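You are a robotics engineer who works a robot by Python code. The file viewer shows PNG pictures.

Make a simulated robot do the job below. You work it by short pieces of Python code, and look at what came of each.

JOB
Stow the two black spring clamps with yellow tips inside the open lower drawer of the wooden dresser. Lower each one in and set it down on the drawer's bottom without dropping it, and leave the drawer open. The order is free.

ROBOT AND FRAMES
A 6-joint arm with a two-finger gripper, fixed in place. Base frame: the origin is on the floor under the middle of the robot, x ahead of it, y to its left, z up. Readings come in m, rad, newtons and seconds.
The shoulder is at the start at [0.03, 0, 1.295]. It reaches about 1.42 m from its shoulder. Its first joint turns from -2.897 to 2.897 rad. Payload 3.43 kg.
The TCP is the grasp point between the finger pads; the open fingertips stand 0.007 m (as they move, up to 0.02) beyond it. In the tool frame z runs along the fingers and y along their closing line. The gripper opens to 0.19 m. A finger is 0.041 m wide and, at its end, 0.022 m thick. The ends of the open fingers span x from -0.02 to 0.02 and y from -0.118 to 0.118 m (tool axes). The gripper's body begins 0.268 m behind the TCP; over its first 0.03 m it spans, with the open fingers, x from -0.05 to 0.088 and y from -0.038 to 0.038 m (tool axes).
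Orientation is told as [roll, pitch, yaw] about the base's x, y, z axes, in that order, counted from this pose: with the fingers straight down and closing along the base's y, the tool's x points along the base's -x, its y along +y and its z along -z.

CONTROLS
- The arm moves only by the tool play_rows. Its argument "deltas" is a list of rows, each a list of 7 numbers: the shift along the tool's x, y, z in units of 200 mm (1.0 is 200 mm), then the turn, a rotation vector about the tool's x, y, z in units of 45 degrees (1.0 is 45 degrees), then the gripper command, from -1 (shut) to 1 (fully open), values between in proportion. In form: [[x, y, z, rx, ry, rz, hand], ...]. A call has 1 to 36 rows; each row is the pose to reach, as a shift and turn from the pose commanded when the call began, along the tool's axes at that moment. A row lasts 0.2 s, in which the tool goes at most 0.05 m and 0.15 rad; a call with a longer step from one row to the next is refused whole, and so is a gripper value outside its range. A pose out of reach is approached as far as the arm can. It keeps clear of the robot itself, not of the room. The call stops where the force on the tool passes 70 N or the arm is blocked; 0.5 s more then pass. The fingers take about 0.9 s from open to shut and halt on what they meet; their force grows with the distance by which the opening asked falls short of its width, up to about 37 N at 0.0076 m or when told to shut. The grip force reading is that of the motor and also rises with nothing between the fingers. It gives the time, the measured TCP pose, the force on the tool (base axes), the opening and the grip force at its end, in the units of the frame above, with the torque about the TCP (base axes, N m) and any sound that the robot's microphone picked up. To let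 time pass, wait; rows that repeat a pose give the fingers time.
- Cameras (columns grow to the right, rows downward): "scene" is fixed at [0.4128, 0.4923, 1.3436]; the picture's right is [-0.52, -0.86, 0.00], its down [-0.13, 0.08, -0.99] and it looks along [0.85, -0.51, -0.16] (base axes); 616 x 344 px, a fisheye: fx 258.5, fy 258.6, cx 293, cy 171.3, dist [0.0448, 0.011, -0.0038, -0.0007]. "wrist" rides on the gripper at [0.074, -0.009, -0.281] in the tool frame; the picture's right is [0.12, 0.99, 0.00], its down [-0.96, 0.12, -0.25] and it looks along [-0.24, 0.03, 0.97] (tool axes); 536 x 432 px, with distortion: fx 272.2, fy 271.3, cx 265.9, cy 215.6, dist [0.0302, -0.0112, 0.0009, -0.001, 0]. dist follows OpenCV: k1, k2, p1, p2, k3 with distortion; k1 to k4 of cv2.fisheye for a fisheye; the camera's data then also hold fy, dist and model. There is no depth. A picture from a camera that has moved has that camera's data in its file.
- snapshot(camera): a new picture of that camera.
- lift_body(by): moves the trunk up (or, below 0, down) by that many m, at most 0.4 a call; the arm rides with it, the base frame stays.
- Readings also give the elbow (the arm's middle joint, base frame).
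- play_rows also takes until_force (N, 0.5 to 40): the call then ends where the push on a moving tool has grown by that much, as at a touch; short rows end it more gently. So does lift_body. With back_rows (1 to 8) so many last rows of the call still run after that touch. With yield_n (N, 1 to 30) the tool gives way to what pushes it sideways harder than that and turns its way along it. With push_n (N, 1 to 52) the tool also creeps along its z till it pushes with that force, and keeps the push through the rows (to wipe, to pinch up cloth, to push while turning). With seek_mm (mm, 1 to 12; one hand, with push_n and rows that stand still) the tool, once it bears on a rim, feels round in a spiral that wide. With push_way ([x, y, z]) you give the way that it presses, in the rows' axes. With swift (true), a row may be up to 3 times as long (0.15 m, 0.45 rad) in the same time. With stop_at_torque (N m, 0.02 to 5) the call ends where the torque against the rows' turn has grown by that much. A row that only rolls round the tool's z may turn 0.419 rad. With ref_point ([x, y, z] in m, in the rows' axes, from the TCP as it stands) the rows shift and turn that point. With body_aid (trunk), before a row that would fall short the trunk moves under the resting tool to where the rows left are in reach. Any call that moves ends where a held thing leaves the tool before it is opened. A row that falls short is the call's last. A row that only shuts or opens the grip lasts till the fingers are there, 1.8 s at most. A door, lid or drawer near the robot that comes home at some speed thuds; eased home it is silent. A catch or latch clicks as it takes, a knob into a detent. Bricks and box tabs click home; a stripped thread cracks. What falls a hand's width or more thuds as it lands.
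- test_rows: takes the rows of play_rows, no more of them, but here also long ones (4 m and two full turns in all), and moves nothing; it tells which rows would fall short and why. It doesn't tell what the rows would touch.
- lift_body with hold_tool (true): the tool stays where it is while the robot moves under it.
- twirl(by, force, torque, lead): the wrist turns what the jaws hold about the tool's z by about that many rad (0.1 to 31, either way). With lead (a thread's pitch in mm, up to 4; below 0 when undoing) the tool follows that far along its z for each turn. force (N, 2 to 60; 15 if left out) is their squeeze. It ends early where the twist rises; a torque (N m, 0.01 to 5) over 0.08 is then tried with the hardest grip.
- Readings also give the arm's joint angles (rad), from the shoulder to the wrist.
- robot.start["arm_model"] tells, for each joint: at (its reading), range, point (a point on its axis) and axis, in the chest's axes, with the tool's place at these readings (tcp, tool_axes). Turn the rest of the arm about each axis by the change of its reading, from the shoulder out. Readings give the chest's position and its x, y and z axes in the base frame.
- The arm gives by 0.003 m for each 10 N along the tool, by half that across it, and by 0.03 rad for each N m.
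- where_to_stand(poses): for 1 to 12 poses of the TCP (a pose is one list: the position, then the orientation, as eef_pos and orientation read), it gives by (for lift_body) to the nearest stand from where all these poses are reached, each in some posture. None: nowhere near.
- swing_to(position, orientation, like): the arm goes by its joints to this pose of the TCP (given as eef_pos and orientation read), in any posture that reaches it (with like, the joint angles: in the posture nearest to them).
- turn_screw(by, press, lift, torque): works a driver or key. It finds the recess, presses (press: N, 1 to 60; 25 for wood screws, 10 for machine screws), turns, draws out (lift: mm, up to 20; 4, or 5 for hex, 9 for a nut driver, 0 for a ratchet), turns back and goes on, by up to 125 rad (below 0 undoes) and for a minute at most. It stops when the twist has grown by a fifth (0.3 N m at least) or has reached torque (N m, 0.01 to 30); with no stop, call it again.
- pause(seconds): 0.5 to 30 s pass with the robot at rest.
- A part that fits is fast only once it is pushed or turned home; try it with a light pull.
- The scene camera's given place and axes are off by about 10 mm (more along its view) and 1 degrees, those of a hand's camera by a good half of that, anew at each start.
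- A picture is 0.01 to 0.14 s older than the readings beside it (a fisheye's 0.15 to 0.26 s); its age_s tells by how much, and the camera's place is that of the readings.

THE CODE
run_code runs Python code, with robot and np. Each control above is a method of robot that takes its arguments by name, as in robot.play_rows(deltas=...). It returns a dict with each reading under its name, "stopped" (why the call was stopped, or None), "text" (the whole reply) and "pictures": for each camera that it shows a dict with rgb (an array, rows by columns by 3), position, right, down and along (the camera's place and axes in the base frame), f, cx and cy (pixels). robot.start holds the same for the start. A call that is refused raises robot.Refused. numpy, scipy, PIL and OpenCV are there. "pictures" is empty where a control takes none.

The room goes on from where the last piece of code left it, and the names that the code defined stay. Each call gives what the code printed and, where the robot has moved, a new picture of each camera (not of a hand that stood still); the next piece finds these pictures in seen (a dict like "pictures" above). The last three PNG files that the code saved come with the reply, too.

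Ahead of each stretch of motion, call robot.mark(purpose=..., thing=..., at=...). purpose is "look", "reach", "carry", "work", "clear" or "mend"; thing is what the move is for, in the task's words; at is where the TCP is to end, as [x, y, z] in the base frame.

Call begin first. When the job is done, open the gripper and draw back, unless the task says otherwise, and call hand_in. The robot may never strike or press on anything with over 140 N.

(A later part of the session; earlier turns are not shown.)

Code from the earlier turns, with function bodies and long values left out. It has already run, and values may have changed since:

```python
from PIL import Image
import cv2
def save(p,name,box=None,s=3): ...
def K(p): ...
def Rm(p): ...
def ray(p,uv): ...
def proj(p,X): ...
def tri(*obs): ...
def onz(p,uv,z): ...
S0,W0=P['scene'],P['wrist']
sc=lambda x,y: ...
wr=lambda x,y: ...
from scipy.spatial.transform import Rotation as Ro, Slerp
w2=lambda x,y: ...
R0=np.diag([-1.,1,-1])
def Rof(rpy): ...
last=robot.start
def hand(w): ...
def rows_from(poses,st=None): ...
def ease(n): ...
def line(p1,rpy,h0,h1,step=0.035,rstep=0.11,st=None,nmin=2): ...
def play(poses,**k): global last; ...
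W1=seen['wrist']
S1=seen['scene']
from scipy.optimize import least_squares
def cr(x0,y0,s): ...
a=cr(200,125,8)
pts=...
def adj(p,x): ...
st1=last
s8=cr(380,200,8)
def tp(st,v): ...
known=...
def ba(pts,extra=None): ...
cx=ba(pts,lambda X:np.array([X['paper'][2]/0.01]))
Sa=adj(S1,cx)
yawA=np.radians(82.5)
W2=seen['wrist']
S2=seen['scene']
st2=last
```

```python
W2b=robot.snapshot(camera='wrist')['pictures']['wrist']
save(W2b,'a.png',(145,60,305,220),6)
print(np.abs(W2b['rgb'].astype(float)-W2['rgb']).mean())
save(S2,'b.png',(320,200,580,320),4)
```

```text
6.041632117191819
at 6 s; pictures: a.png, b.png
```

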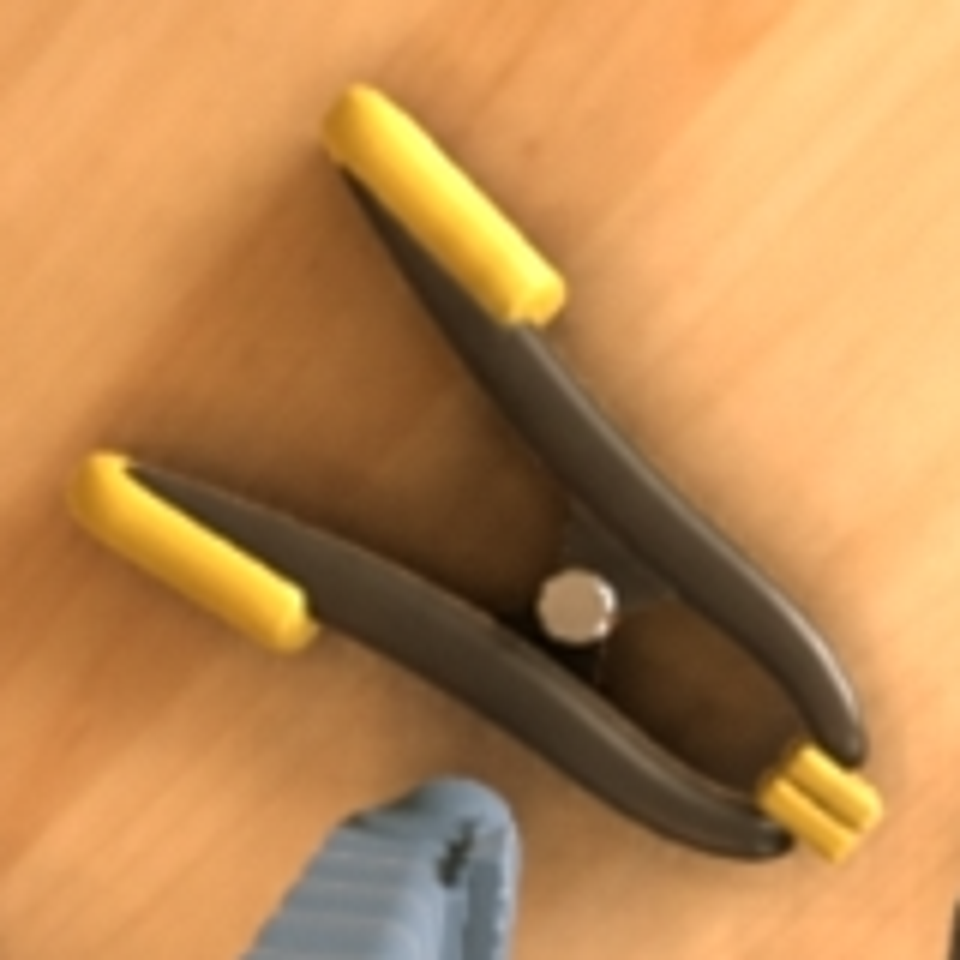

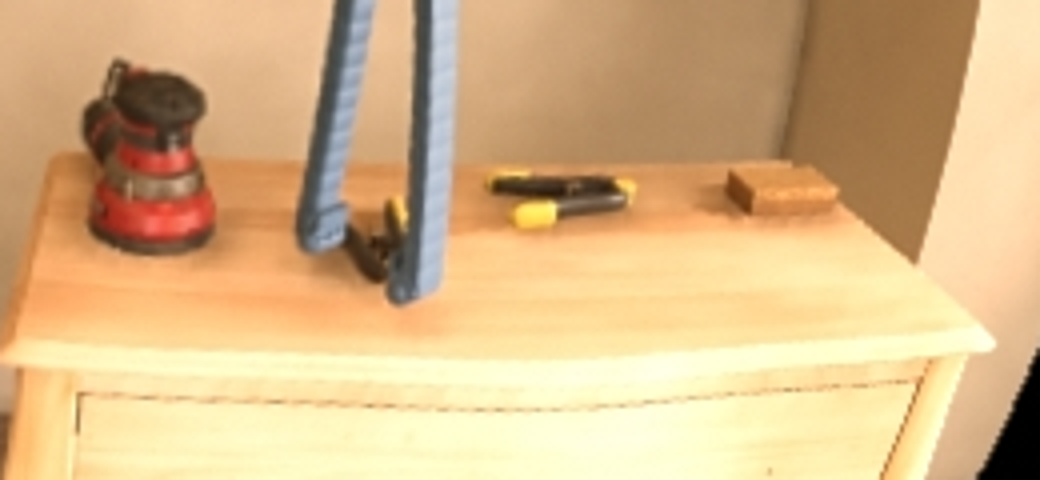

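```python
a2=cr(145,60,6)
Wa=adj(W1,cx);Wb=adj(W2b,cx)
for z in (0.87,0.88,0.885,0.89,0.90):
    A=[onz(Wa,a(*q),z) for q in [(472,600),(452,933),(728,141),(295,104)]]
    B=[onz(Wb,a2(*q),z) for q in [(577,607),(862,838),(345,92),(82,470)]]
    L=lambda A:(np.linalg.norm(A[1]-(A[2]+A[3])/2).round(4),np.linalg.norm(A[1]-A[0]).round(4),np.linalg.norm(A[2]-A[3]).round(4))
    d=B[1]-(B[2]+B[3])/2
    print(z,L(A),L(B),[x.tolist() for x in B],np.degrees(np.arctan2(d[1],d[0])))
s12=cr(380,220,12)
print(tri((Wb,a2(350,100)),(adj(S2,cx),s12(462,352))))
print(tri((Wb,a2(577,607)),(adj(S2,cx),s12(412,458))))
for y in(-.0515,.0515): print(((proj(adj(S2,cx),tp(st2,[0,y,0.011]))[0]-[380,220]+.5)*12).round())
```

```text
0.87 (np.float64(0.1578), np.float64(0.0684), np.float64(0.0795)) (np.float64(0.1561), np.float64(0.0705), np.float64(0.0822)) [[0.8792, -0.2734, 0.87], [0.8248, -0.2286, 0.87], [0.917, -0.3619, 0.87], [0.9695, -0.2986, 0.87]] 139.36486260670858
0.88 (np.float64(0.154), np.float64(0.0667), np.float64(0.0776)) (np.float64(0.151), np.float64(0.0681), np.float64(0.0798)) [[0.8782, -0.2738, 0.88], [0.8256, -0.2305, 0.88], [0.9148, -0.3595, 0.88], [0.9657, -0.2981, 0.88]] 139.39047527216883
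0.885 (np.float64(0.1522), np.float64(0.066), np.float64(0.0767)) (np.float64(0.1485), np.float64(0.067), np.float64(0.0785)) [[0.8778, -0.2739, 0.885], [0.826, -0.2314, 0.885], [0.9137, -0.3583, 0.885], [0.9638, -0.2979, 0.885]] 139.38196994212652
0.89 (np.float64(0.1502), np.float64(0.0651), np.float64(0.0757)) (np.float64(0.1461), np.float64(0.0659), np.float64(0.0771)) [[0.8773, -0.2741, 0.89], [0.8264, -0.2323, 0.89], [0.9127, -0.3571, 0.89], [0.9619, -0.2977, 0.89]] 139.38594365511457
0.9 (np.float64(0.1464), np.float64(0.0635), np.float64(0.0737)) (np.float64(0.1411), np.float64(0.0637), np.float64(0.0746)) [[0.8764, -0.2745, 0.9], [0.8272, -0.2341, 0.9], [0.9105, -0.3547, 0.9], [0.9581, -0.2973, 0.9]] 139.367879867493
(array([ 0.9126, -0.3563,  0.8879]), [0.0003, 0.0003])
(array([ 0.8772, -0.2742,  0.8916]), [0.0, 0.0])
[245. 489.]
[507. 636.]
at 6 s; pictures: none, as the robot has not moved
```

```python
from scipy.interpolate import PchipInterpolator
def path(way,step=0.035,rstep=0.11,st=None,w0=None):
    """way: list of [x,y,z,yaw,width]; smooth path, fingers down"""
    st=st or last
    W=np.array([[*st['eef_pos'],st['orientation'][2],w0 if w0 is not None else st['gripper_width']]]+way,float)
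    d=np.maximum(np.linalg.norm(np.diff(W[:,:3],axis=0),axis=1)/step,np.abs(np.diff(W[:,3]))/rstep)
    d=np.maximum(d,1.0)
    t=np.r_[0,np.cumsum(d)];f=PchipInterpolator(t,W)
    Q=f(ease(int(np.ceil(t[-1])))*t[-1])
    return [(q[:3],Rof([0,0,q[3]]),hand(q[4])) for q in Q],Q
yawA=np.radians(139.4)
y0=last['orientation'][2]
ps,Q=path([[0.850,-0.216,0.930,y0+0.06,0.088],[0.872,-0.268,0.930,yawA-0.04,0.088],[0.873,-0.270,0.900,yawA,0.082]],step=0.014,rstep=0.085)
print(Q.round(3),np.abs(np.diff(Q[:,3])).max())
t=robot.test_rows(deltas=[[float(x) for x in q] for q in rows_from(ps)])['text'];print(t)
if 'every row' in t:
    robot.mark(purpose="mend",thing="first black spring clamp",at=[0.873,-0.270,0.890])
    r=play(ps)
```

```text
[[ 0.85  -0.214  0.912  1.457  0.084]
 [ 0.85  -0.215  0.925  1.479  0.087]
 [ 0.85  -0.216  0.93   1.512  0.088]
 [ 0.851 -0.219  0.93   1.571  0.088]
 [ 0.853 -0.224  0.93   1.66   0.088]
 [ 0.856 -0.231  0.93   1.774  0.088]
 [ 0.859 -0.238  0.93   1.904  0.088]
 [ 0.863 -0.247  0.93   2.039  0.088]
 [ 0.866 -0.254  0.93   2.165  0.088]
 [ 0.869 -0.261  0.93   2.27   0.088]
 [ 0.871 -0.265  0.93   2.347  0.088]
 [ 0.872 -0.268  0.93   2.391  0.088]
 [ 0.872 -0.269  0.923  2.413  0.087]
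 [ 0.873 -0.27   0.91   2.427  0.084]
 [ 0.873 -0.27   0.9    2.433  0.082]] 0.13459958133384808
every row is in reach
time_s: 9.5
eef_pos: [0.8721, -0.2706, 0.9012]
orientation: [0.001, 0.001, 2.434]
wrist_force: [0.7, -0.5, 0.8]
torque: [0.01, -0.07, 0.01]
gripper_width: 0.0822
grip_force: 0.0
joint angles: [0.311, 1.044, 0.0, 1.182, 0.0, 0.915, -2.745]
elbow: [0.5189, -0.1571, 1.5425]
joints allow a turn about the tool's z of: [5.76, -0.175]
trunk travel left (down, up): [-0.272, 0.168]
chest position: [0.0013, -0.0, 1.2937]
chest axes: [[1.0, 0.0, -0.0011], [0.0, 1.0, 0.0], [0.0011, 0.0, 1.0]]
at 9 s; pictures: scene, wrist
```

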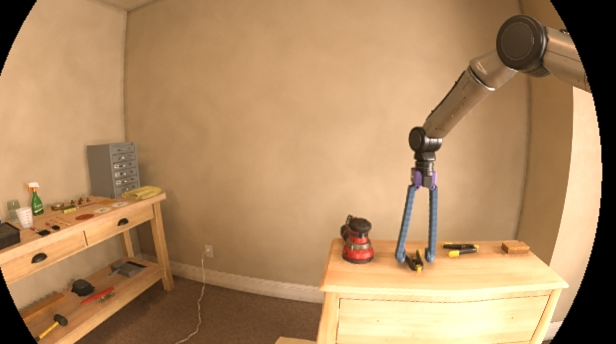

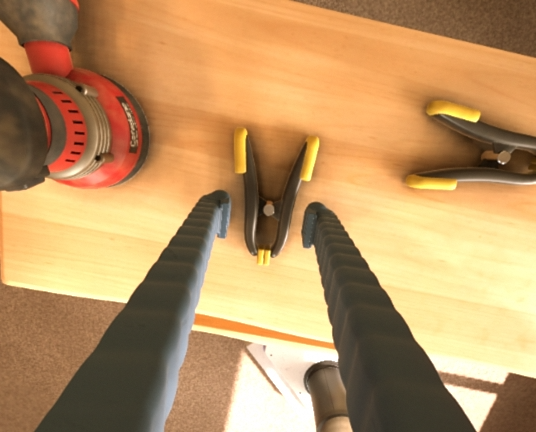

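```python
W3=seen['wrist'];S3=seen['scene'];st3=last
save(W3,'a.png',(190,115,350,275),6)
save(S3,'b.png',(380,220,460,300),12)
save(W3,'c.png',(396,80,536,220),6)
```

```text
at 9 s; pictures: a.png, b.png, c.png
```

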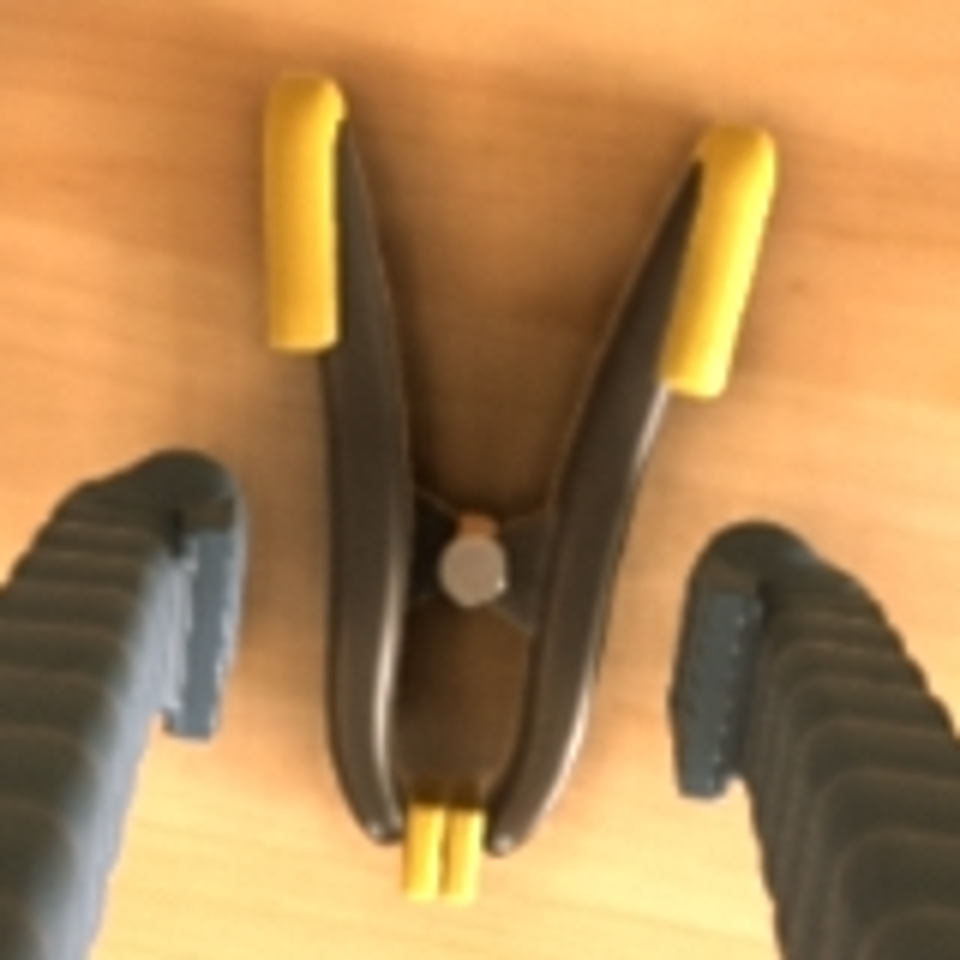

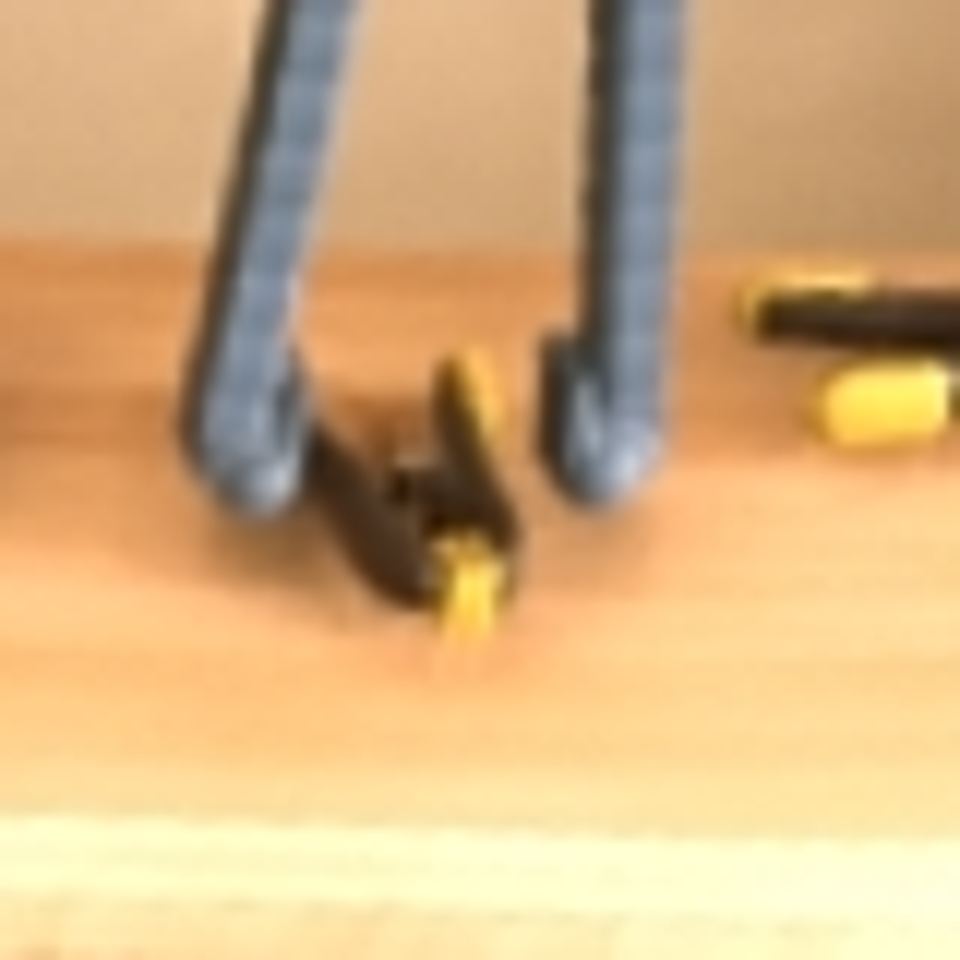

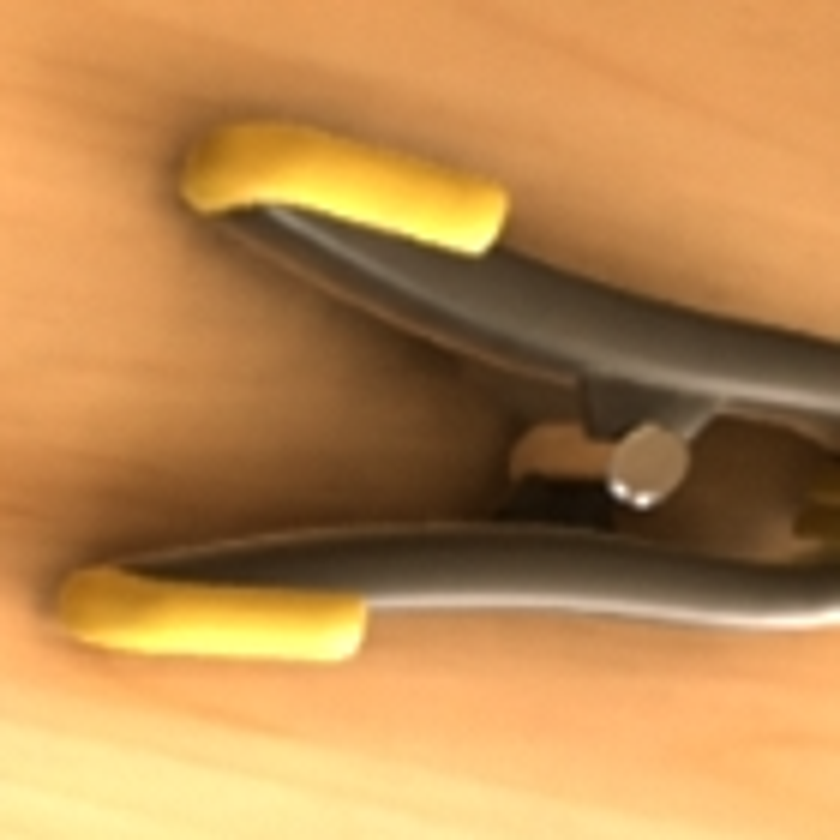

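```python
a3=cr(190,115,6);c3=cr(396,80,6)
pts['piv2']=[(W2b,a2(577,607)),(W3,a3(472,570)),(S3,s12(412,456))]
pts['nose2']=[(W2b,a2(862,838)),(W3,a3(439,902)),(S3,s12(475,560))]
pts['pivB']=[(W0,wr(223,558)),(W3,c3(652,462)),(S1,s8(672,365))]
known+= [(S3,s12(243,478),tp(st3,[0,-0.052,0.011])),(S3,s12(592,472),tp(st3,[0,0.052,0.011]))]
cx=ba(pts,lambda X:np.array([X['paper'][2]/0.01,(X['piv'][2]-X['piv2'][2])/0.0005,(X['nose'][2]-X['nose2'][2])/0.0005]))
for p,uv,X in known: print(np.round(uv,1),proj(adj(p,cx),X).round(1))
Sa=adj(S3,cx)
for z in (0.855,0.86,0.865,0.87,0.875,0.88,0.885,0.89):
    print(z,((proj(Sa,[[0.826,-0.232,z],[*tp(st3,[-0.015,0.052,0])[:2],z]])-[380,220]+.5)*12).round().tolist())
```

```text
[ 0.0003  0.0025 -0.0067  0.0061 -0.0044 -0.0057 -0.0048  0.0037  0.0171
 -0.0057 -0.0077  0.0137] 12.732054654833556
piv [ 0.8493 -0.2212  0.8911] [0.0012 0.0011 0.0032]
nose [ 0.8569 -0.1557  0.8922] [0.0012 0.0011 0.0027]
h1 [ 0.7992 -0.3009  0.8804] [0.0015 0.0014 0.0039]
h2 [ 0.8771 -0.3116  0.8807] [0.0016 0.0015 0.0036]
h2s [ 0.8795 -0.2625  0.8859] [0.0015 0.0013 0.0051]
FL [0.979  0.0741 0.855 ] [0.0021 0.0024 0.0041]
botR [ 0.2553 -0.3344  0.3893] [0.008  0.0046 0.0136]
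botL [0.7585 0.1668 0.3893] [0.0025 0.0063 0.0159]
rimR [ 0.2475 -0.3374  0.5497] [0.0068 0.0042 0.0092]
paper [0.7282 0.6325 0.0023] [0.0053 0.0071 0.0101]
piv2 [ 0.8779 -0.2741  0.8911] [0.0009 0.001  0.0031]
nose2 [ 0.8261 -0.2321  0.8923] [0.0011 0.0009 0.0027]
pivB [ 0.7877 -0.516   0.8869] [0.0021 0.0027 0.0036]
[404.9 233.8] [[405.8 233.7]]
[434.6 246.8] [[432.7 246.6]]
[450.4 222.1] [[450.4 222.5]]
[482.1 205.1] [[481.6 204.5]]
[399.8 259.4] [[400.5 259.1]]
[428.9 258.9] [[428.  258.6]]
0.855 [[456.0, 680.0], [578.0, 596.0]]
0.86 [[458.0, 665.0], [581.0, 581.0]]
0.865 [[461.0, 650.0], [584.0, 567.0]]
0.87 [[464.0, 635.0], [586.0, 552.0]]
0.875 [[467.0, 619.0], [589.0, 537.0]]
0.88 [[469.0, 604.0], [592.0, 523.0]]
0.885 [[472.0, 589.0], [594.0, 508.0]]
0.89 [[475.0, 573.0], [597.0, 493.0]]
at 9 s; pictures: none, as the robot has not moved
```

```python
robot.mark(purpose="reach",thing="first black spring clamp",at=[0.872,-0.271,0.888])
ps=line([0.872,-0.2715,0.8885],[0,0,yawA],hand(0.082),hand(0.070),step=0.005)
p,R,_=ps[-1]
ps+=[(p,R,hand(0.058)),(p,R,hand(0.040)),(p,R,hand(0.040))]
r=play(ps)
```

```text
time_s: 11.5
eef_pos: [0.8737, -0.2712, 0.8873]
orientation: [-0.005, -0.004, 2.434]
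wrist_force: [-0.1, 0.7, -0.4]
mean force: [-0.03, -0.1, 0.39]
torque: [0.02, 0.01, 0.01]
gripper_width: 0.0581
grip_force: 36.9
joint angles: [0.314, 1.059, 0.0, 1.176, 0.009, 0.906, -2.754]
elbow: [0.5226, -0.1591, 1.5355]
joints allow a turn about the tool's z of: [5.76, -0.175]
trunk travel left (down, up): [-0.272, 0.168]
chest position: [0.0014, 0.0001, 1.2937]
chest axes: [[1.0, 0.0, -0.0011], [0.0, 1.0, 0.0], [0.0011, 0.0, 1.0]]
at 12 s; pictures: scene, wrist
```

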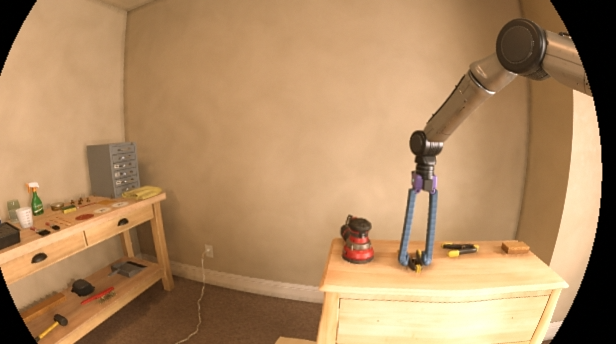

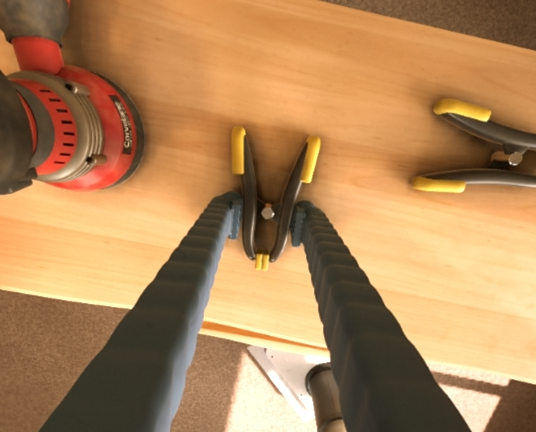

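```python
W4=seen['wrist'];st4=last
U=np.array([0.7087,0.7055]);N=np.array([-0.7055,0.7087])
un=lambda X:(round(float(np.dot(X[:2],U)),3),round(float(np.dot(X[:2],N)),3))
xy=lambda u,n:(u*U+n*N).tolist()
print([un(onz(adj(W0,cx),wr(*q),0.857)) for q in [(877,815),(770,640),(742,603),(690,540),(640,470),(580,392),(520,325),(440,220),(400,170),(230,5)]])
yawD=np.radians(44.9)
ps,Q=path([[0.872,-0.270,0.925,yawA,0.04],[0.835,-0.22,0.962,yawA-0.33,0.04],[*xy(0.46,-0.505),0.95,yawD,0.04]],step=0.022,rstep=0.10,w0=0.04)
print(len(Q),np.abs(np.diff(Q[:,3])).max())
t=robot.test_rows(deltas=[[float(x) for x in q] for q in rows_from(ps+[(np.array([*xy(0.46,-0.505),z]),Rof([0,0,yawD]),hand(.04)) for z in (.8,.7,.6,.5,.4,.36)])])['text'];print(t)
if 'every row' in t:
    robot.mark(purpose="carry",thing="first black spring clamp",at=[*xy(0.46,-0.505),0.41])
    r=play(ps)
```

```text
[(0.745, -0.638), (0.538, -0.615), (0.495, -0.614), (0.421, -0.615), (0.347, -0.611), (0.266, -0.61), (0.197, -0.615), (0.101, -0.613), (0.058, -0.613), (-0.093, -0.635)]
19 0.12987403460861868
every row is in reach
time_s: 15.9
eef_pos: [0.6821, -0.0333, 0.9489]
orientation: [0.005, 0.002, 0.785]
wrist_force: [1.0, 0.6, -0.9]
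torque: [0.04, 0.03, -0.01]
gripper_width: 0.0581
grip_force: 36.8
joint angles: [0.052, 0.677, 0.0, 1.922, 0.005, 0.546, -0.84]
elbow: [0.4205, -0.0171, 1.7133]
joints allow a turn about the tool's z of: [3.84, -2.094]
trunk travel left (down, up): [-0.272, 0.168]
chest position: [0.0013, 0.0001, 1.2937]
chest axes: [[1.0, 0.0, -0.0011], [0.0, 1.0, 0.0], [0.0011, 0.0, 1.0]]
at 16 s; pictures: scene, wrist
```

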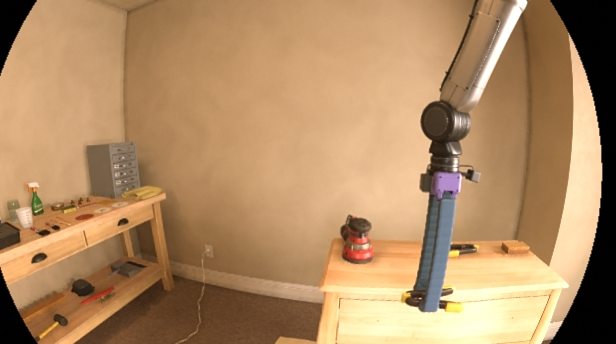

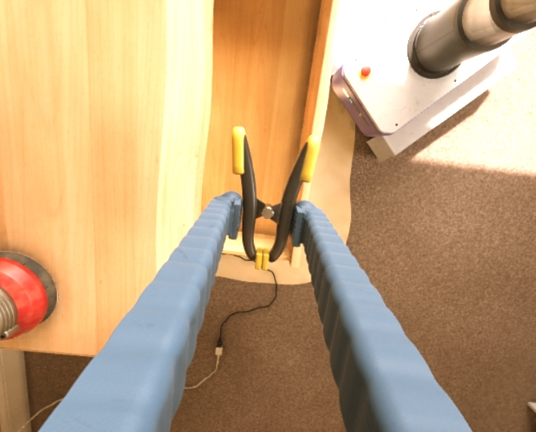

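```python
W5=seen['wrist'];S5=seen['scene'];st5=last
def overlay(p,lines,name,box,s):
    im=cv2.resize(np.ascontiguousarray(p['rgb'][box[1]:box[3],box[0]:box[2]]).astype('uint8'),None,fx=s,fy=s,interpolation=cv2.INTER_CUBIC)
    for L,col in lines:
        L=np.array(L);X=np.concatenate([np.linspace(L[i],L[i+1],12) for i in range(len(L)-1)])
        q=((proj(adj(p,cx),X)-box[:2]+.5)*s).round().astype(np.int32);cv2.polylines(im,[q],False,col,1)
    Image.fromarray(im).save(name)
rect=lambda u0,u1,n0,n1,z:[[*xy(u,n),z] for u,n in [(u0,n0),(u1,n0),(u1,n1),(u0,n1),(u0,n0)]]
overlay(W5,[(rect(-.055,.655,-.64,-.417,.39),(0,0,255)),(rect(-.055,.655,-.64,-.417,.55),(0,160,0)),(rect(.37,.52,-.57,-.44,.39),(255,0,0)),([[*xy(0,-.612),.857],[*xy(.7,-.612),.857]],(0,0,0))],'a.png',(170,0,400,300),4)
save(W5,'b.png',(170,0,400,300),4)
save(S3,'c.png',(380,90,480,210),8)
```

```text
at 16 s; pictures: a.png, b.png, c.png
```

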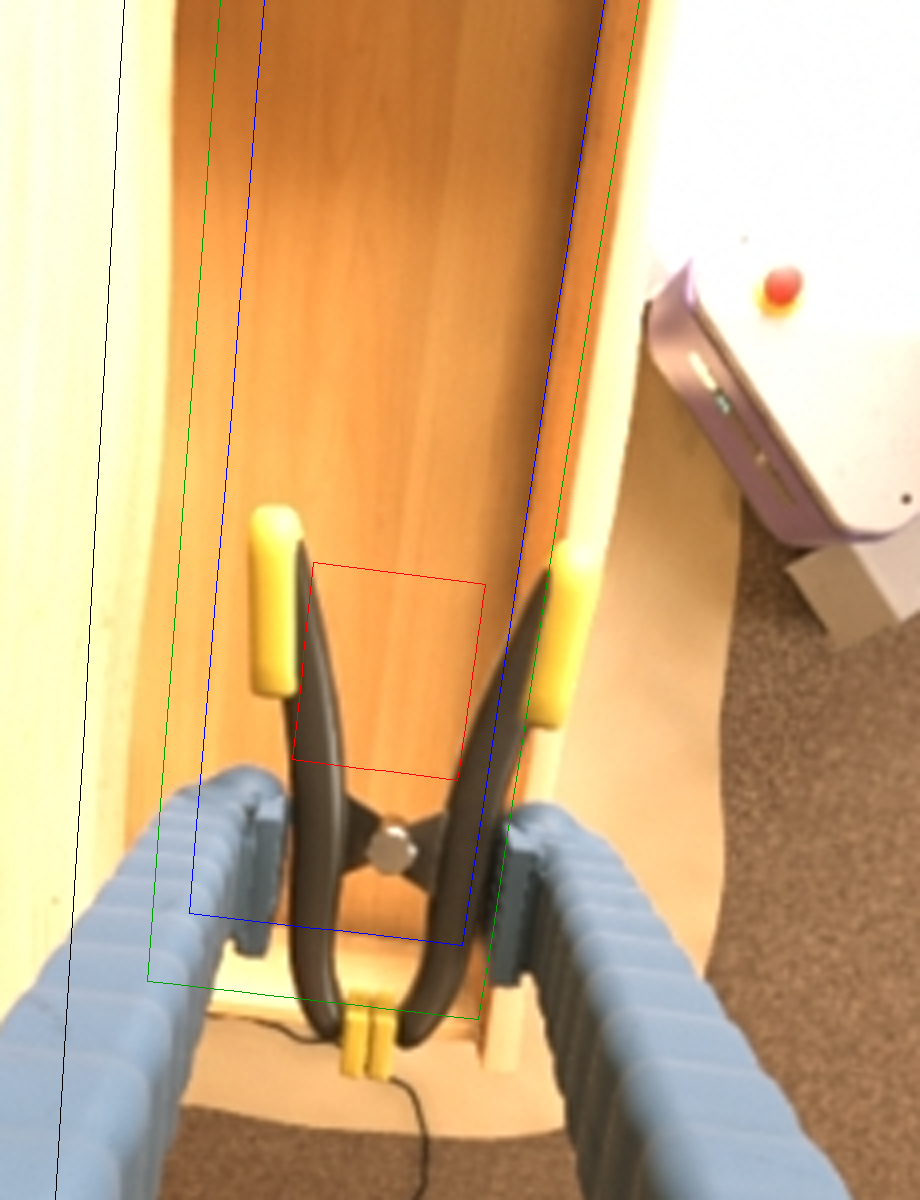

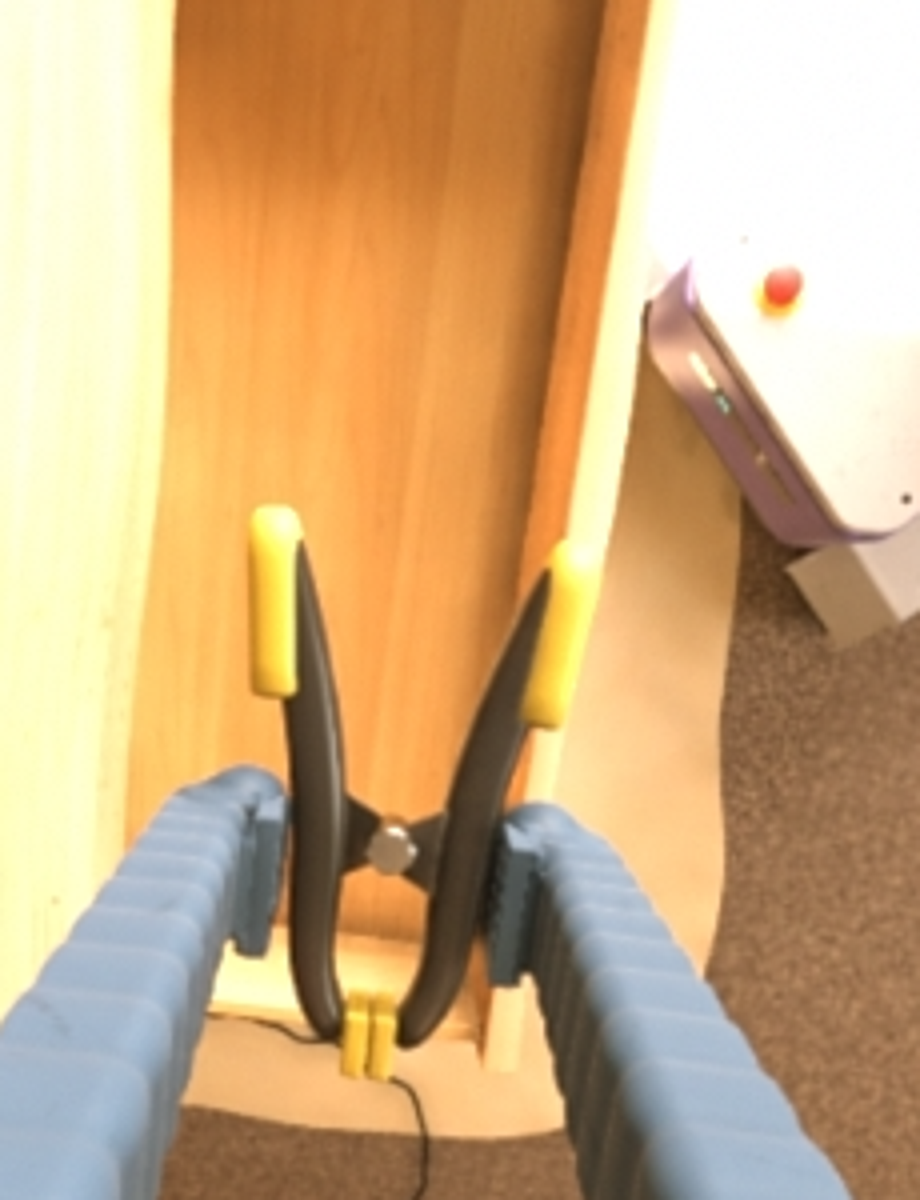

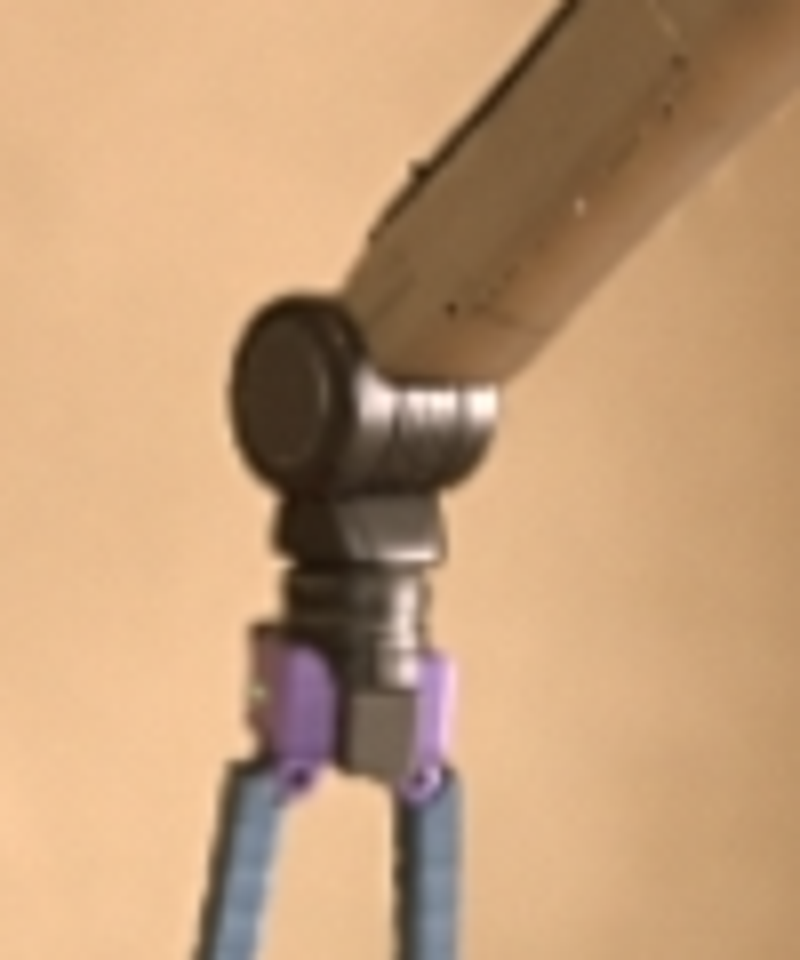

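```python
pA=xy(0.46,-0.512)
robot.mark(purpose="carry",thing="first black spring clamp",at=[*pA,0.41])
r=play(line([*pA,0.455],[0,0,yawD],hand(.04),hand(.04),step=0.03))
```

```text
time_s: 20.4
eef_pos: [0.6897, -0.0417, 0.453]
orientation: [-0.003, -0.001, 0.785]
wrist_force: [1.1, 0.3, -0.4]
torque: [0.03, 0.01, 0.0]
gripper_width: 0.0581
grip_force: 36.9
joint angles: [0.061, 1.494, 0.0, 1.546, -0.012, 0.099, -0.833]
elbow: [0.5991, -0.033, 1.2949]
joints allow a turn about the tool's z of: [3.84, -2.269]
trunk travel left (down, up): [-0.272, 0.168]
chest position: [0.0016, 0.0001, 1.2943]
chest axes: [[1.0, 0.0, -0.0012], [0.0, 1.0, 0.0], [0.0012, 0.0, 1.0]]
at 20 s; pictures: scene, wrist
```

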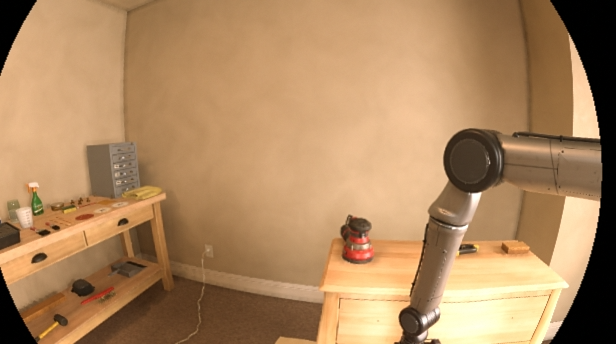

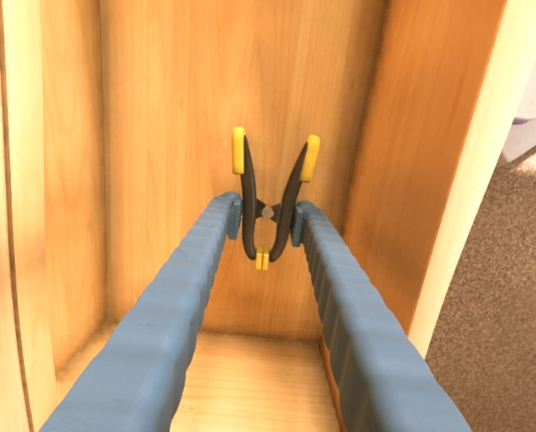

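```python
W6=seen['wrist'];st6=last
save(W6,'a.png',(260,280,380,400),6)
pts['botL'].append((W6,(320,341)))
cx=ba(pts,lambda X:np.array([X['paper'][2]/0.01,(X['piv'][2]-X['piv2'][2])/0.0005,(X['nose'][2]-X['nose2'][2])/0.0005,(X['botL'][2]-X['botR'][2])/0.001]))
```

```text
[-0.0008  0.0024 -0.0056  0.0054 -0.0025 -0.0053 -0.0042  0.0038  0.0173
 -0.0055 -0.0084  0.014 ] 14.953654345059729
piv [ 0.8495 -0.221   0.8914] [0.0012 0.0011 0.0031]
nose [ 0.8571 -0.1557  0.8924] [0.0012 0.0011 0.0027]
h1 [ 0.7995 -0.3005  0.8805] [0.0014 0.0013 0.0038]
h2 [ 0.8771 -0.3111  0.8808] [0.0015 0.0014 0.0035]
h2s [ 0.8796 -0.2622  0.8857] [0.0015 0.0012 0.005 ]
FL [0.9791 0.0739 0.8549] [0.0021 0.0024 0.0041]
botR [ 0.2579 -0.333   0.394 ] [0.0042 0.0034 0.0061]
botL [0.7558 0.1679 0.394 ] [0.0023 0.0041 0.0061]
rimR [ 0.2504 -0.3361  0.5539] [0.0056 0.0037 0.0081]
paper [0.7279 0.6339 0.0026] [0.0057 0.0073 0.0101]
piv2 [ 0.8782 -0.2737  0.8914] [0.0009 0.0009 0.0031]
nose2 [ 0.8266 -0.2319  0.8925] [0.001  0.0009 0.0027]
pivB [ 0.7878 -0.5151  0.8867] [0.0021 0.0025 0.0036]
at 20 s; pictures: a.png
```

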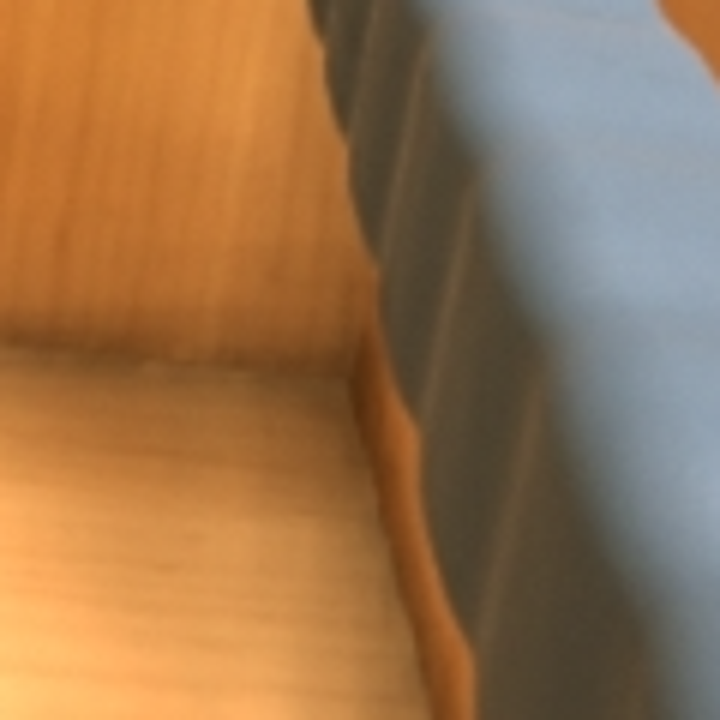

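```python
robot.mark(purpose="carry",thing="first black spring clamp",at=[*pA,0.414])
dz=np.cumsum([0.005]*4+[0.003]*2+[0.002]*20)
r=robot.play_rows(deltas=[[0,0,float(d/0.2),0,0,0,hand(.04)] for d in dz],until_force=3);last=r;print(r['text'])
```

```text
time_s: 23.9
eef_pos: [0.6907, -0.0411, 0.4138]
orientation: [-0.01, -0.003, 0.784]
wrist_force: [0.2, 0.6, 0.3]
torque: [0.01, 0.01, 0.03]
gripper_width: 0.0581
grip_force: 37.5
joint angles: [0.058, 1.564, 0.0, 1.478, -0.052, 0.093, -0.791]
elbow: [0.6003, -0.0353, 1.2549]
joints allow a turn about the tool's z of: [3.84, -2.269]
trunk travel left (down, up): [-0.272, 0.168]
chest position: [0.0015, 0.0001, 1.2943]
chest axes: [[1.0, 0.0, -0.0012], [0.0, 1.0, -0.0001], [0.0012, 0.0001, 1.0]]
stopped in row 15: the force on the tool changed by as much as was asked; the commanded pose now lies on the row's line, as far along as the tool got
at 24 s; pictures: scene, wrist
```

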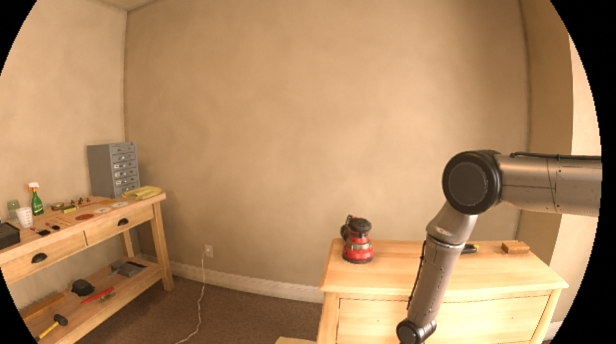

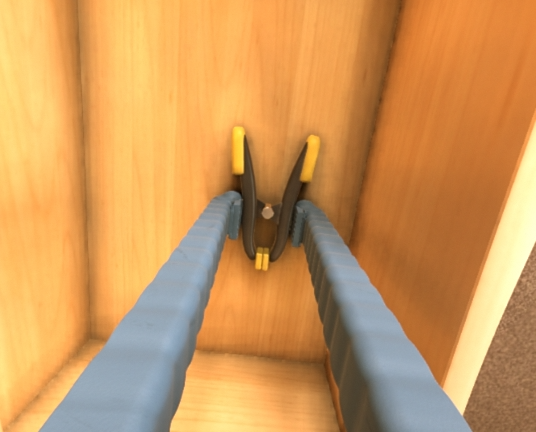

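```python
B=[onz(adj(W3,cx),c3(652,462),0.891),onz(adj(W0,cx),wr(158,497),0.89),onz(adj(W3,cx),c3(190,170),0.88),onz(adj(W3,cx),c3(60,606),0.88),onz(adj(W0,cx),wr(223,558),0.891)]
print(B)
for d in ((B[2]+B[3])/2-B[0],(B[2]+B[3])/2-B[1],B[4]-B[1]): print(np.degrees(np.arctan2(d[1],d[0])))
robot.mark(purpose="clear",thing="first black spring clamp",at=[*pA,0.92])
p=np.array(last['eef_pos']);R=Rof(last['orientation'])
ps=[(p,R,hand(w)) for w in (0.060,0.070,0.080,0.080)]
ps+=line([*pA,0.92],[0,0,yawD],hand(.08),hand(.08),step=0.033)
r=play(ps)
```

```text
[array([ 0.7901, -0.5119,  0.891 ]), array([ 0.7414, -0.5625,  0.89  ]), array([ 0.8762, -0.4718,  0.88  ]), array([ 0.8195, -0.4193,  0.88  ]), array([ 0.7857, -0.5134,  0.891 ])]
48.964199788643754
47.69097256911655
47.9419486536151
time_s: 29.0
eef_pos: [0.6895, -0.0363, 0.9208]
orientation: [0.001, -0.004, 0.785]
wrist_force: [0.1, 0.5, 0.1]
torque: [-0.02, -0.05, -0.02]
gripper_width: 0.0797
grip_force: 0.1
joint angles: [0.058, 0.726, 0.0, 1.911, 0.007, 0.503, -0.846]
elbow: [0.4383, -0.0242, 1.6909]
joints allow a turn about the tool's z of: [3.84, -2.094]
trunk travel left (down, up): [-0.272, 0.168]
chest position: [0.0012, 0.0002, 1.2943]
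chest axes: [[1.0, 0.0, -0.001], [0.0, 1.0, -0.0001], [0.001, 0.0001, 1.0]]
at 29 s; pictures: scene, wrist
```

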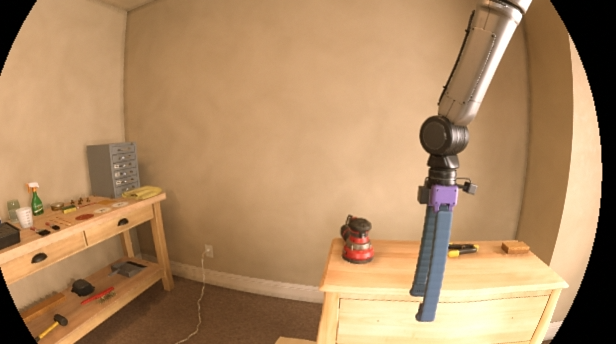

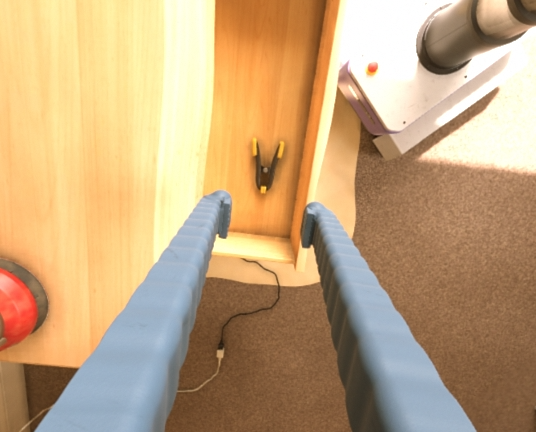

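```python
W7=seen['wrist']
yawB=np.radians(48.3)
robot.mark(purpose="reach",thing="second black spring clamp",at=[0.785,-0.517,0.888])
ps,Q=path([[0.705,-0.11,0.955,yawD+0.01,0.082],[0.775,-0.465,0.962,yawB,0.086],[0.785,-0.517,0.925,yawB,0.086]],step=0.032)
r=play(ps)
```

```text
time_s: 32.7
eef_pos: [0.7816, -0.5199, 0.9255]
orientation: [0.007, 0.005, 0.839]
wrist_force: [0.8, 0.1, -0.2]
torque: [0.01, 0.0, 0.02]
gripper_width: 0.0856
grip_force: 0.2
joint angles: [0.604, 1.08, 0.0, 1.031, -0.005, 1.037, -1.442]
elbow: [0.4584, -0.2942, 1.5248]
joints allow a turn about the tool's z of: [4.363, -1.571]
trunk travel left (down, up): [-0.272, 0.168]
chest position: [0.0013, 0.0001, 1.2943]
chest axes: [[1.0, 0.0, -0.001], [0.0, 1.0, -0.0001], [0.001, 0.0001, 1.0]]
at 33 s; pictures: scene, wrist
```

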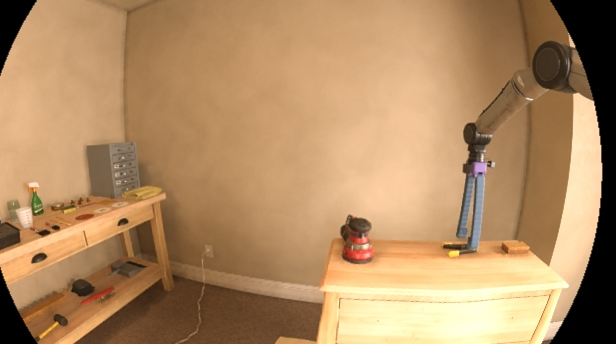

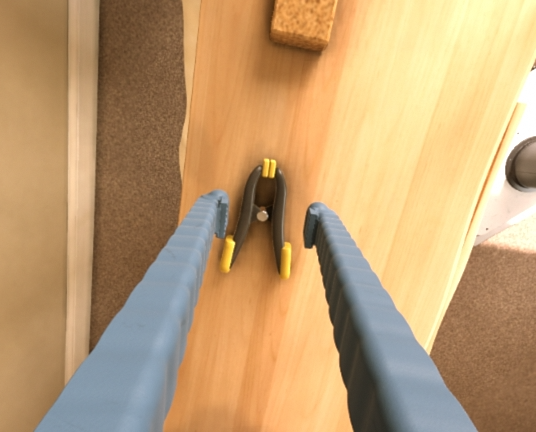

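```python
W8=seen['wrist'];S8=seen['scene'];st8=last
save(W8,'a.png',(190,130,350,290),6)
```

```text
at 33 s; pictures: a.png
```

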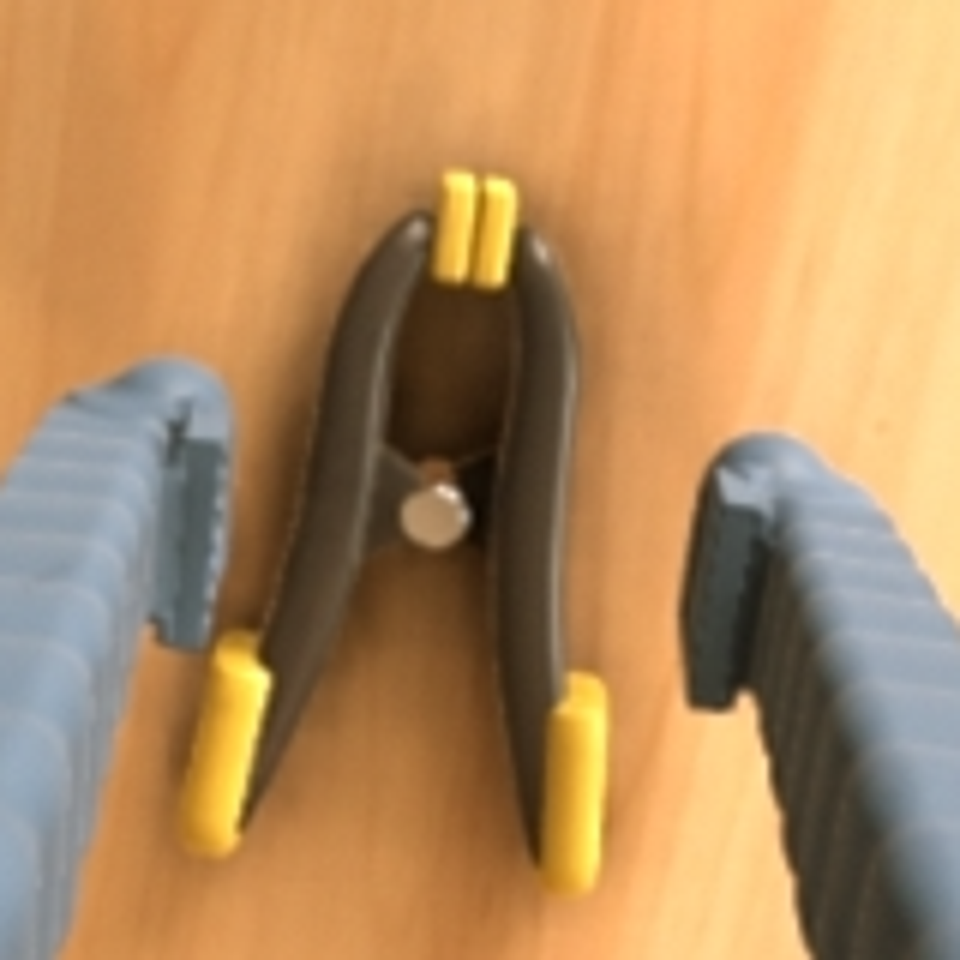

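```python
a8=cr(190,130,6);Wc=adj(W8,cx)
B=[onz(Wc,a8(436,517),0.891),onz(Wc,a8(481,175),0.891),onz(Wc,a8(208,856),0.885),onz(Wc,a8(570,893),0.885)]
d=(B[2]+B[3])/2-B[1];print(B,np.degrees(np.arctan2(d[1],d[0])))
print(tri((Wc,a8(436,517)),(adj(W3,cx),c3(652,462))))
# planar arm model: wrist pitch at candidate places
def pitch(X,zs=1.2958):
    r=np.hypot(X[0]-0.03,X[1]);h=X[2]+0.415-zs;L1=0.572;L2=np.hypot(np.hypot(.6642-.3103,.168-.0745),.4937-.2636)
    D=np.hypot(r,h);a1=np.arctan2(h,r)+np.arccos((L1*L1+D*D-L2*L2)/(2*L1*D))
    e=np.array([np.cos(a1),np.sin(a1)])*L1;return np.arctan2(r-e[0],e[1]-h)-0.105,e+[0,zs]
print(pitch([.6907,-.0411,.4138]))
for u in (0.1,0.15,0.2,0.25):
    print(u,[pitch([*xy(u,-.512),z]) for z in (0.6,0.414)],pitch([*xy(u,-.512),0.414],1.10))
ps=[(np.array([*xy(0.20,-0.512),z]),Rof([0,0,yawD]),hand(.04)) for z in np.arange(.95,.39,-.03)]
print(robot.test_rows(deltas=[[float(x) for x in q] for q in rows_from(ps)])['text'])
```

```text
[array([ 0.7897, -0.5162,  0.891 ]), array([ 0.7439, -0.5667,  0.891 ]), array([ 0.8741, -0.4812,  0.885 ]), array([ 0.8149, -0.4293,  0.885 ])] 47.92910889168244
(array([ 0.7893, -0.5149,  0.8876]), [0.0011, 0.0011])
(np.float64(0.10873767933791827), array([0.57026792, 1.2513197 ]))
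0.1 [(np.float64(-0.23352753580503338), array([0.55252368, 1.44379182])), (np.float64(-0.2756909111119004), array([0.57054839, 1.25507485]))] (np.float64(-0.22695241459607307), array([0.54970315, 1.25814692]))
0.15 [(np.float64(-0.20870095828608332), array([0.55218911, 1.44503535])), (np.float64(-0.25176914487622326), array([0.57066272, 1.25670964]))] (np.float64(-0.2021344052519874), array([0.54936431, 1.25931997]))
0.2 [(np.float64(-0.17321192238589528), array([0.55183143, 1.44635257])), (np.float64(-0.2172472864921346), array([0.57079149, 1.25863716]))] (np.float64(-0.1666728702633881), array([0.54901018, 1.26053605]))
0.25 [(np.float64(-0.12830618821375725), array([0.55158838, 1.44724062])), (np.float64(-0.17302448539551796), array([0.57090093, 1.26035809]))] (np.float64(-0.12182590630252914), array([0.54878715, 1.26129683]))
every row is in reach
at 33 s; pictures: scene, wrist
```

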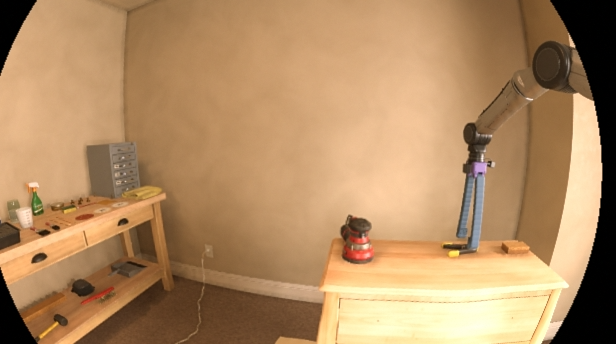

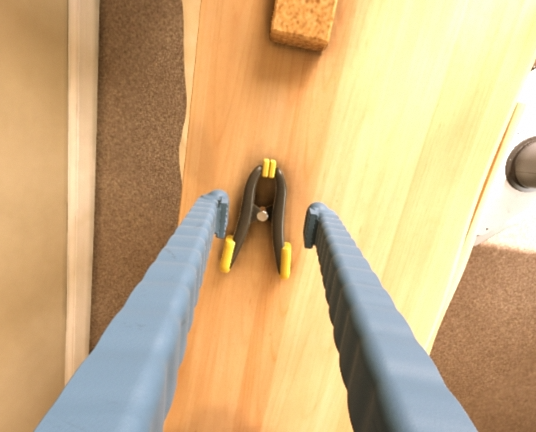

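```python
# track the commanded orientation
Rc=Rof([0,0,0])
hist=[(robot.start['orientation'],80),(st1['orientation'],82.5),(st2['orientation'],139.4),(st3['orientation'],139.4),(st4['orientation'],44.9),(st5['orientation'],44.9),([-0.01,-0.003,0.784],44.9),([0.001,-0.004,0.785],48.3)]
for o,y in hist:
    print('meas',o,'cmd',Ro.from_matrix(Rc@R0.T).as_euler('xyz').round(4))
    Rc=Rc@Rof(o).T@Rof([0,0,np.radians(y)])
oc=Ro.from_matrix(Rc@R0.T).as_euler('xyz');print(last['orientation'],oc)
base={'eef_pos':last['eef_pos'],'orientation':oc if np.abs(oc-last['orientation']).max()<0.012 else last['orientation']}
yawB=np.radians(48)
robot.mark(purpose="reach",thing="second black spring clamp",at=[0.785,-0.5205,0.888])
ps=line([0.7845,-0.5210,0.8880],[0,0,yawB],hand(0.086),hand(0.076),step=0.009,st=base)
p,R,_=ps[-1]
ps+=[(p,R,hand(0.066)),(p,R,hand(0.056)),(p,R,hand(0.040)),(p,R,hand(0.040))]
def play2(ps,base,**k):
    global last
    r=robot.play_rows(deltas=[[float(x) for x in q] for q in rows_from(ps,base)],**k);last=r;print(r['text']);return r
r=play2(ps,base)
```

```text
meas [0.001, 0.0, 0.0] cmd [0. 0. 0.]
meas [-0.002, -0.002, 1.393] cmd [-2.0000e-04  1.0000e-03  1.3963e+00]
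meas [0.003, 0.007, 1.444] cmd [0.002  0.0029 1.4432]
meas [0.001, 0.001, 2.434] cmd [-4.0000e-03 -1.4000e-03  2.4322e+00]
meas [-0.005, -0.004, 2.434] cmd [-5.0000e-03 -2.4000e-03  2.4312e+00]
meas [0.005, 0.002, 0.785] cmd [-1.600e-03 -1.000e-04  7.808e-01]
meas [-0.01, -0.003, 0.784] cmd [-0.0066 -0.0021  0.7795]
meas [0.001, -0.004, 0.785] cmd [0.0034 0.0009 0.7791]
[0.007, 0.005, 0.839] [0.00268055 0.00472171 0.83714076]
time_s: 35.7
eef_pos: [0.7851, -0.5198, 0.8855]
orientation: [0.003, 0.001, 0.839]
wrist_force: [0.2, -0.3, 0.1]
mean force: [0.04, -0.08, 0.08]
torque: [0.03, 0.03, -0.04]
gripper_width: 0.0591
grip_force: 36.0
joint angles: [0.604, 1.122, 0.0, 1.031, 0.0, 0.99, -1.443]
elbow: [0.4734, -0.3038, 1.5032]
joints allow a turn about the tool's z of: [4.363, -1.571]
trunk travel left (down, up): [-0.272, 0.168]
chest position: [0.0013, -0.0, 1.2943]
chest axes: [[1.0, 0.0, -0.001], [0.0, 1.0, 0.0001], [0.001, -0.0001, 1.0]]
at 36 s; pictures: scene, wrist
```

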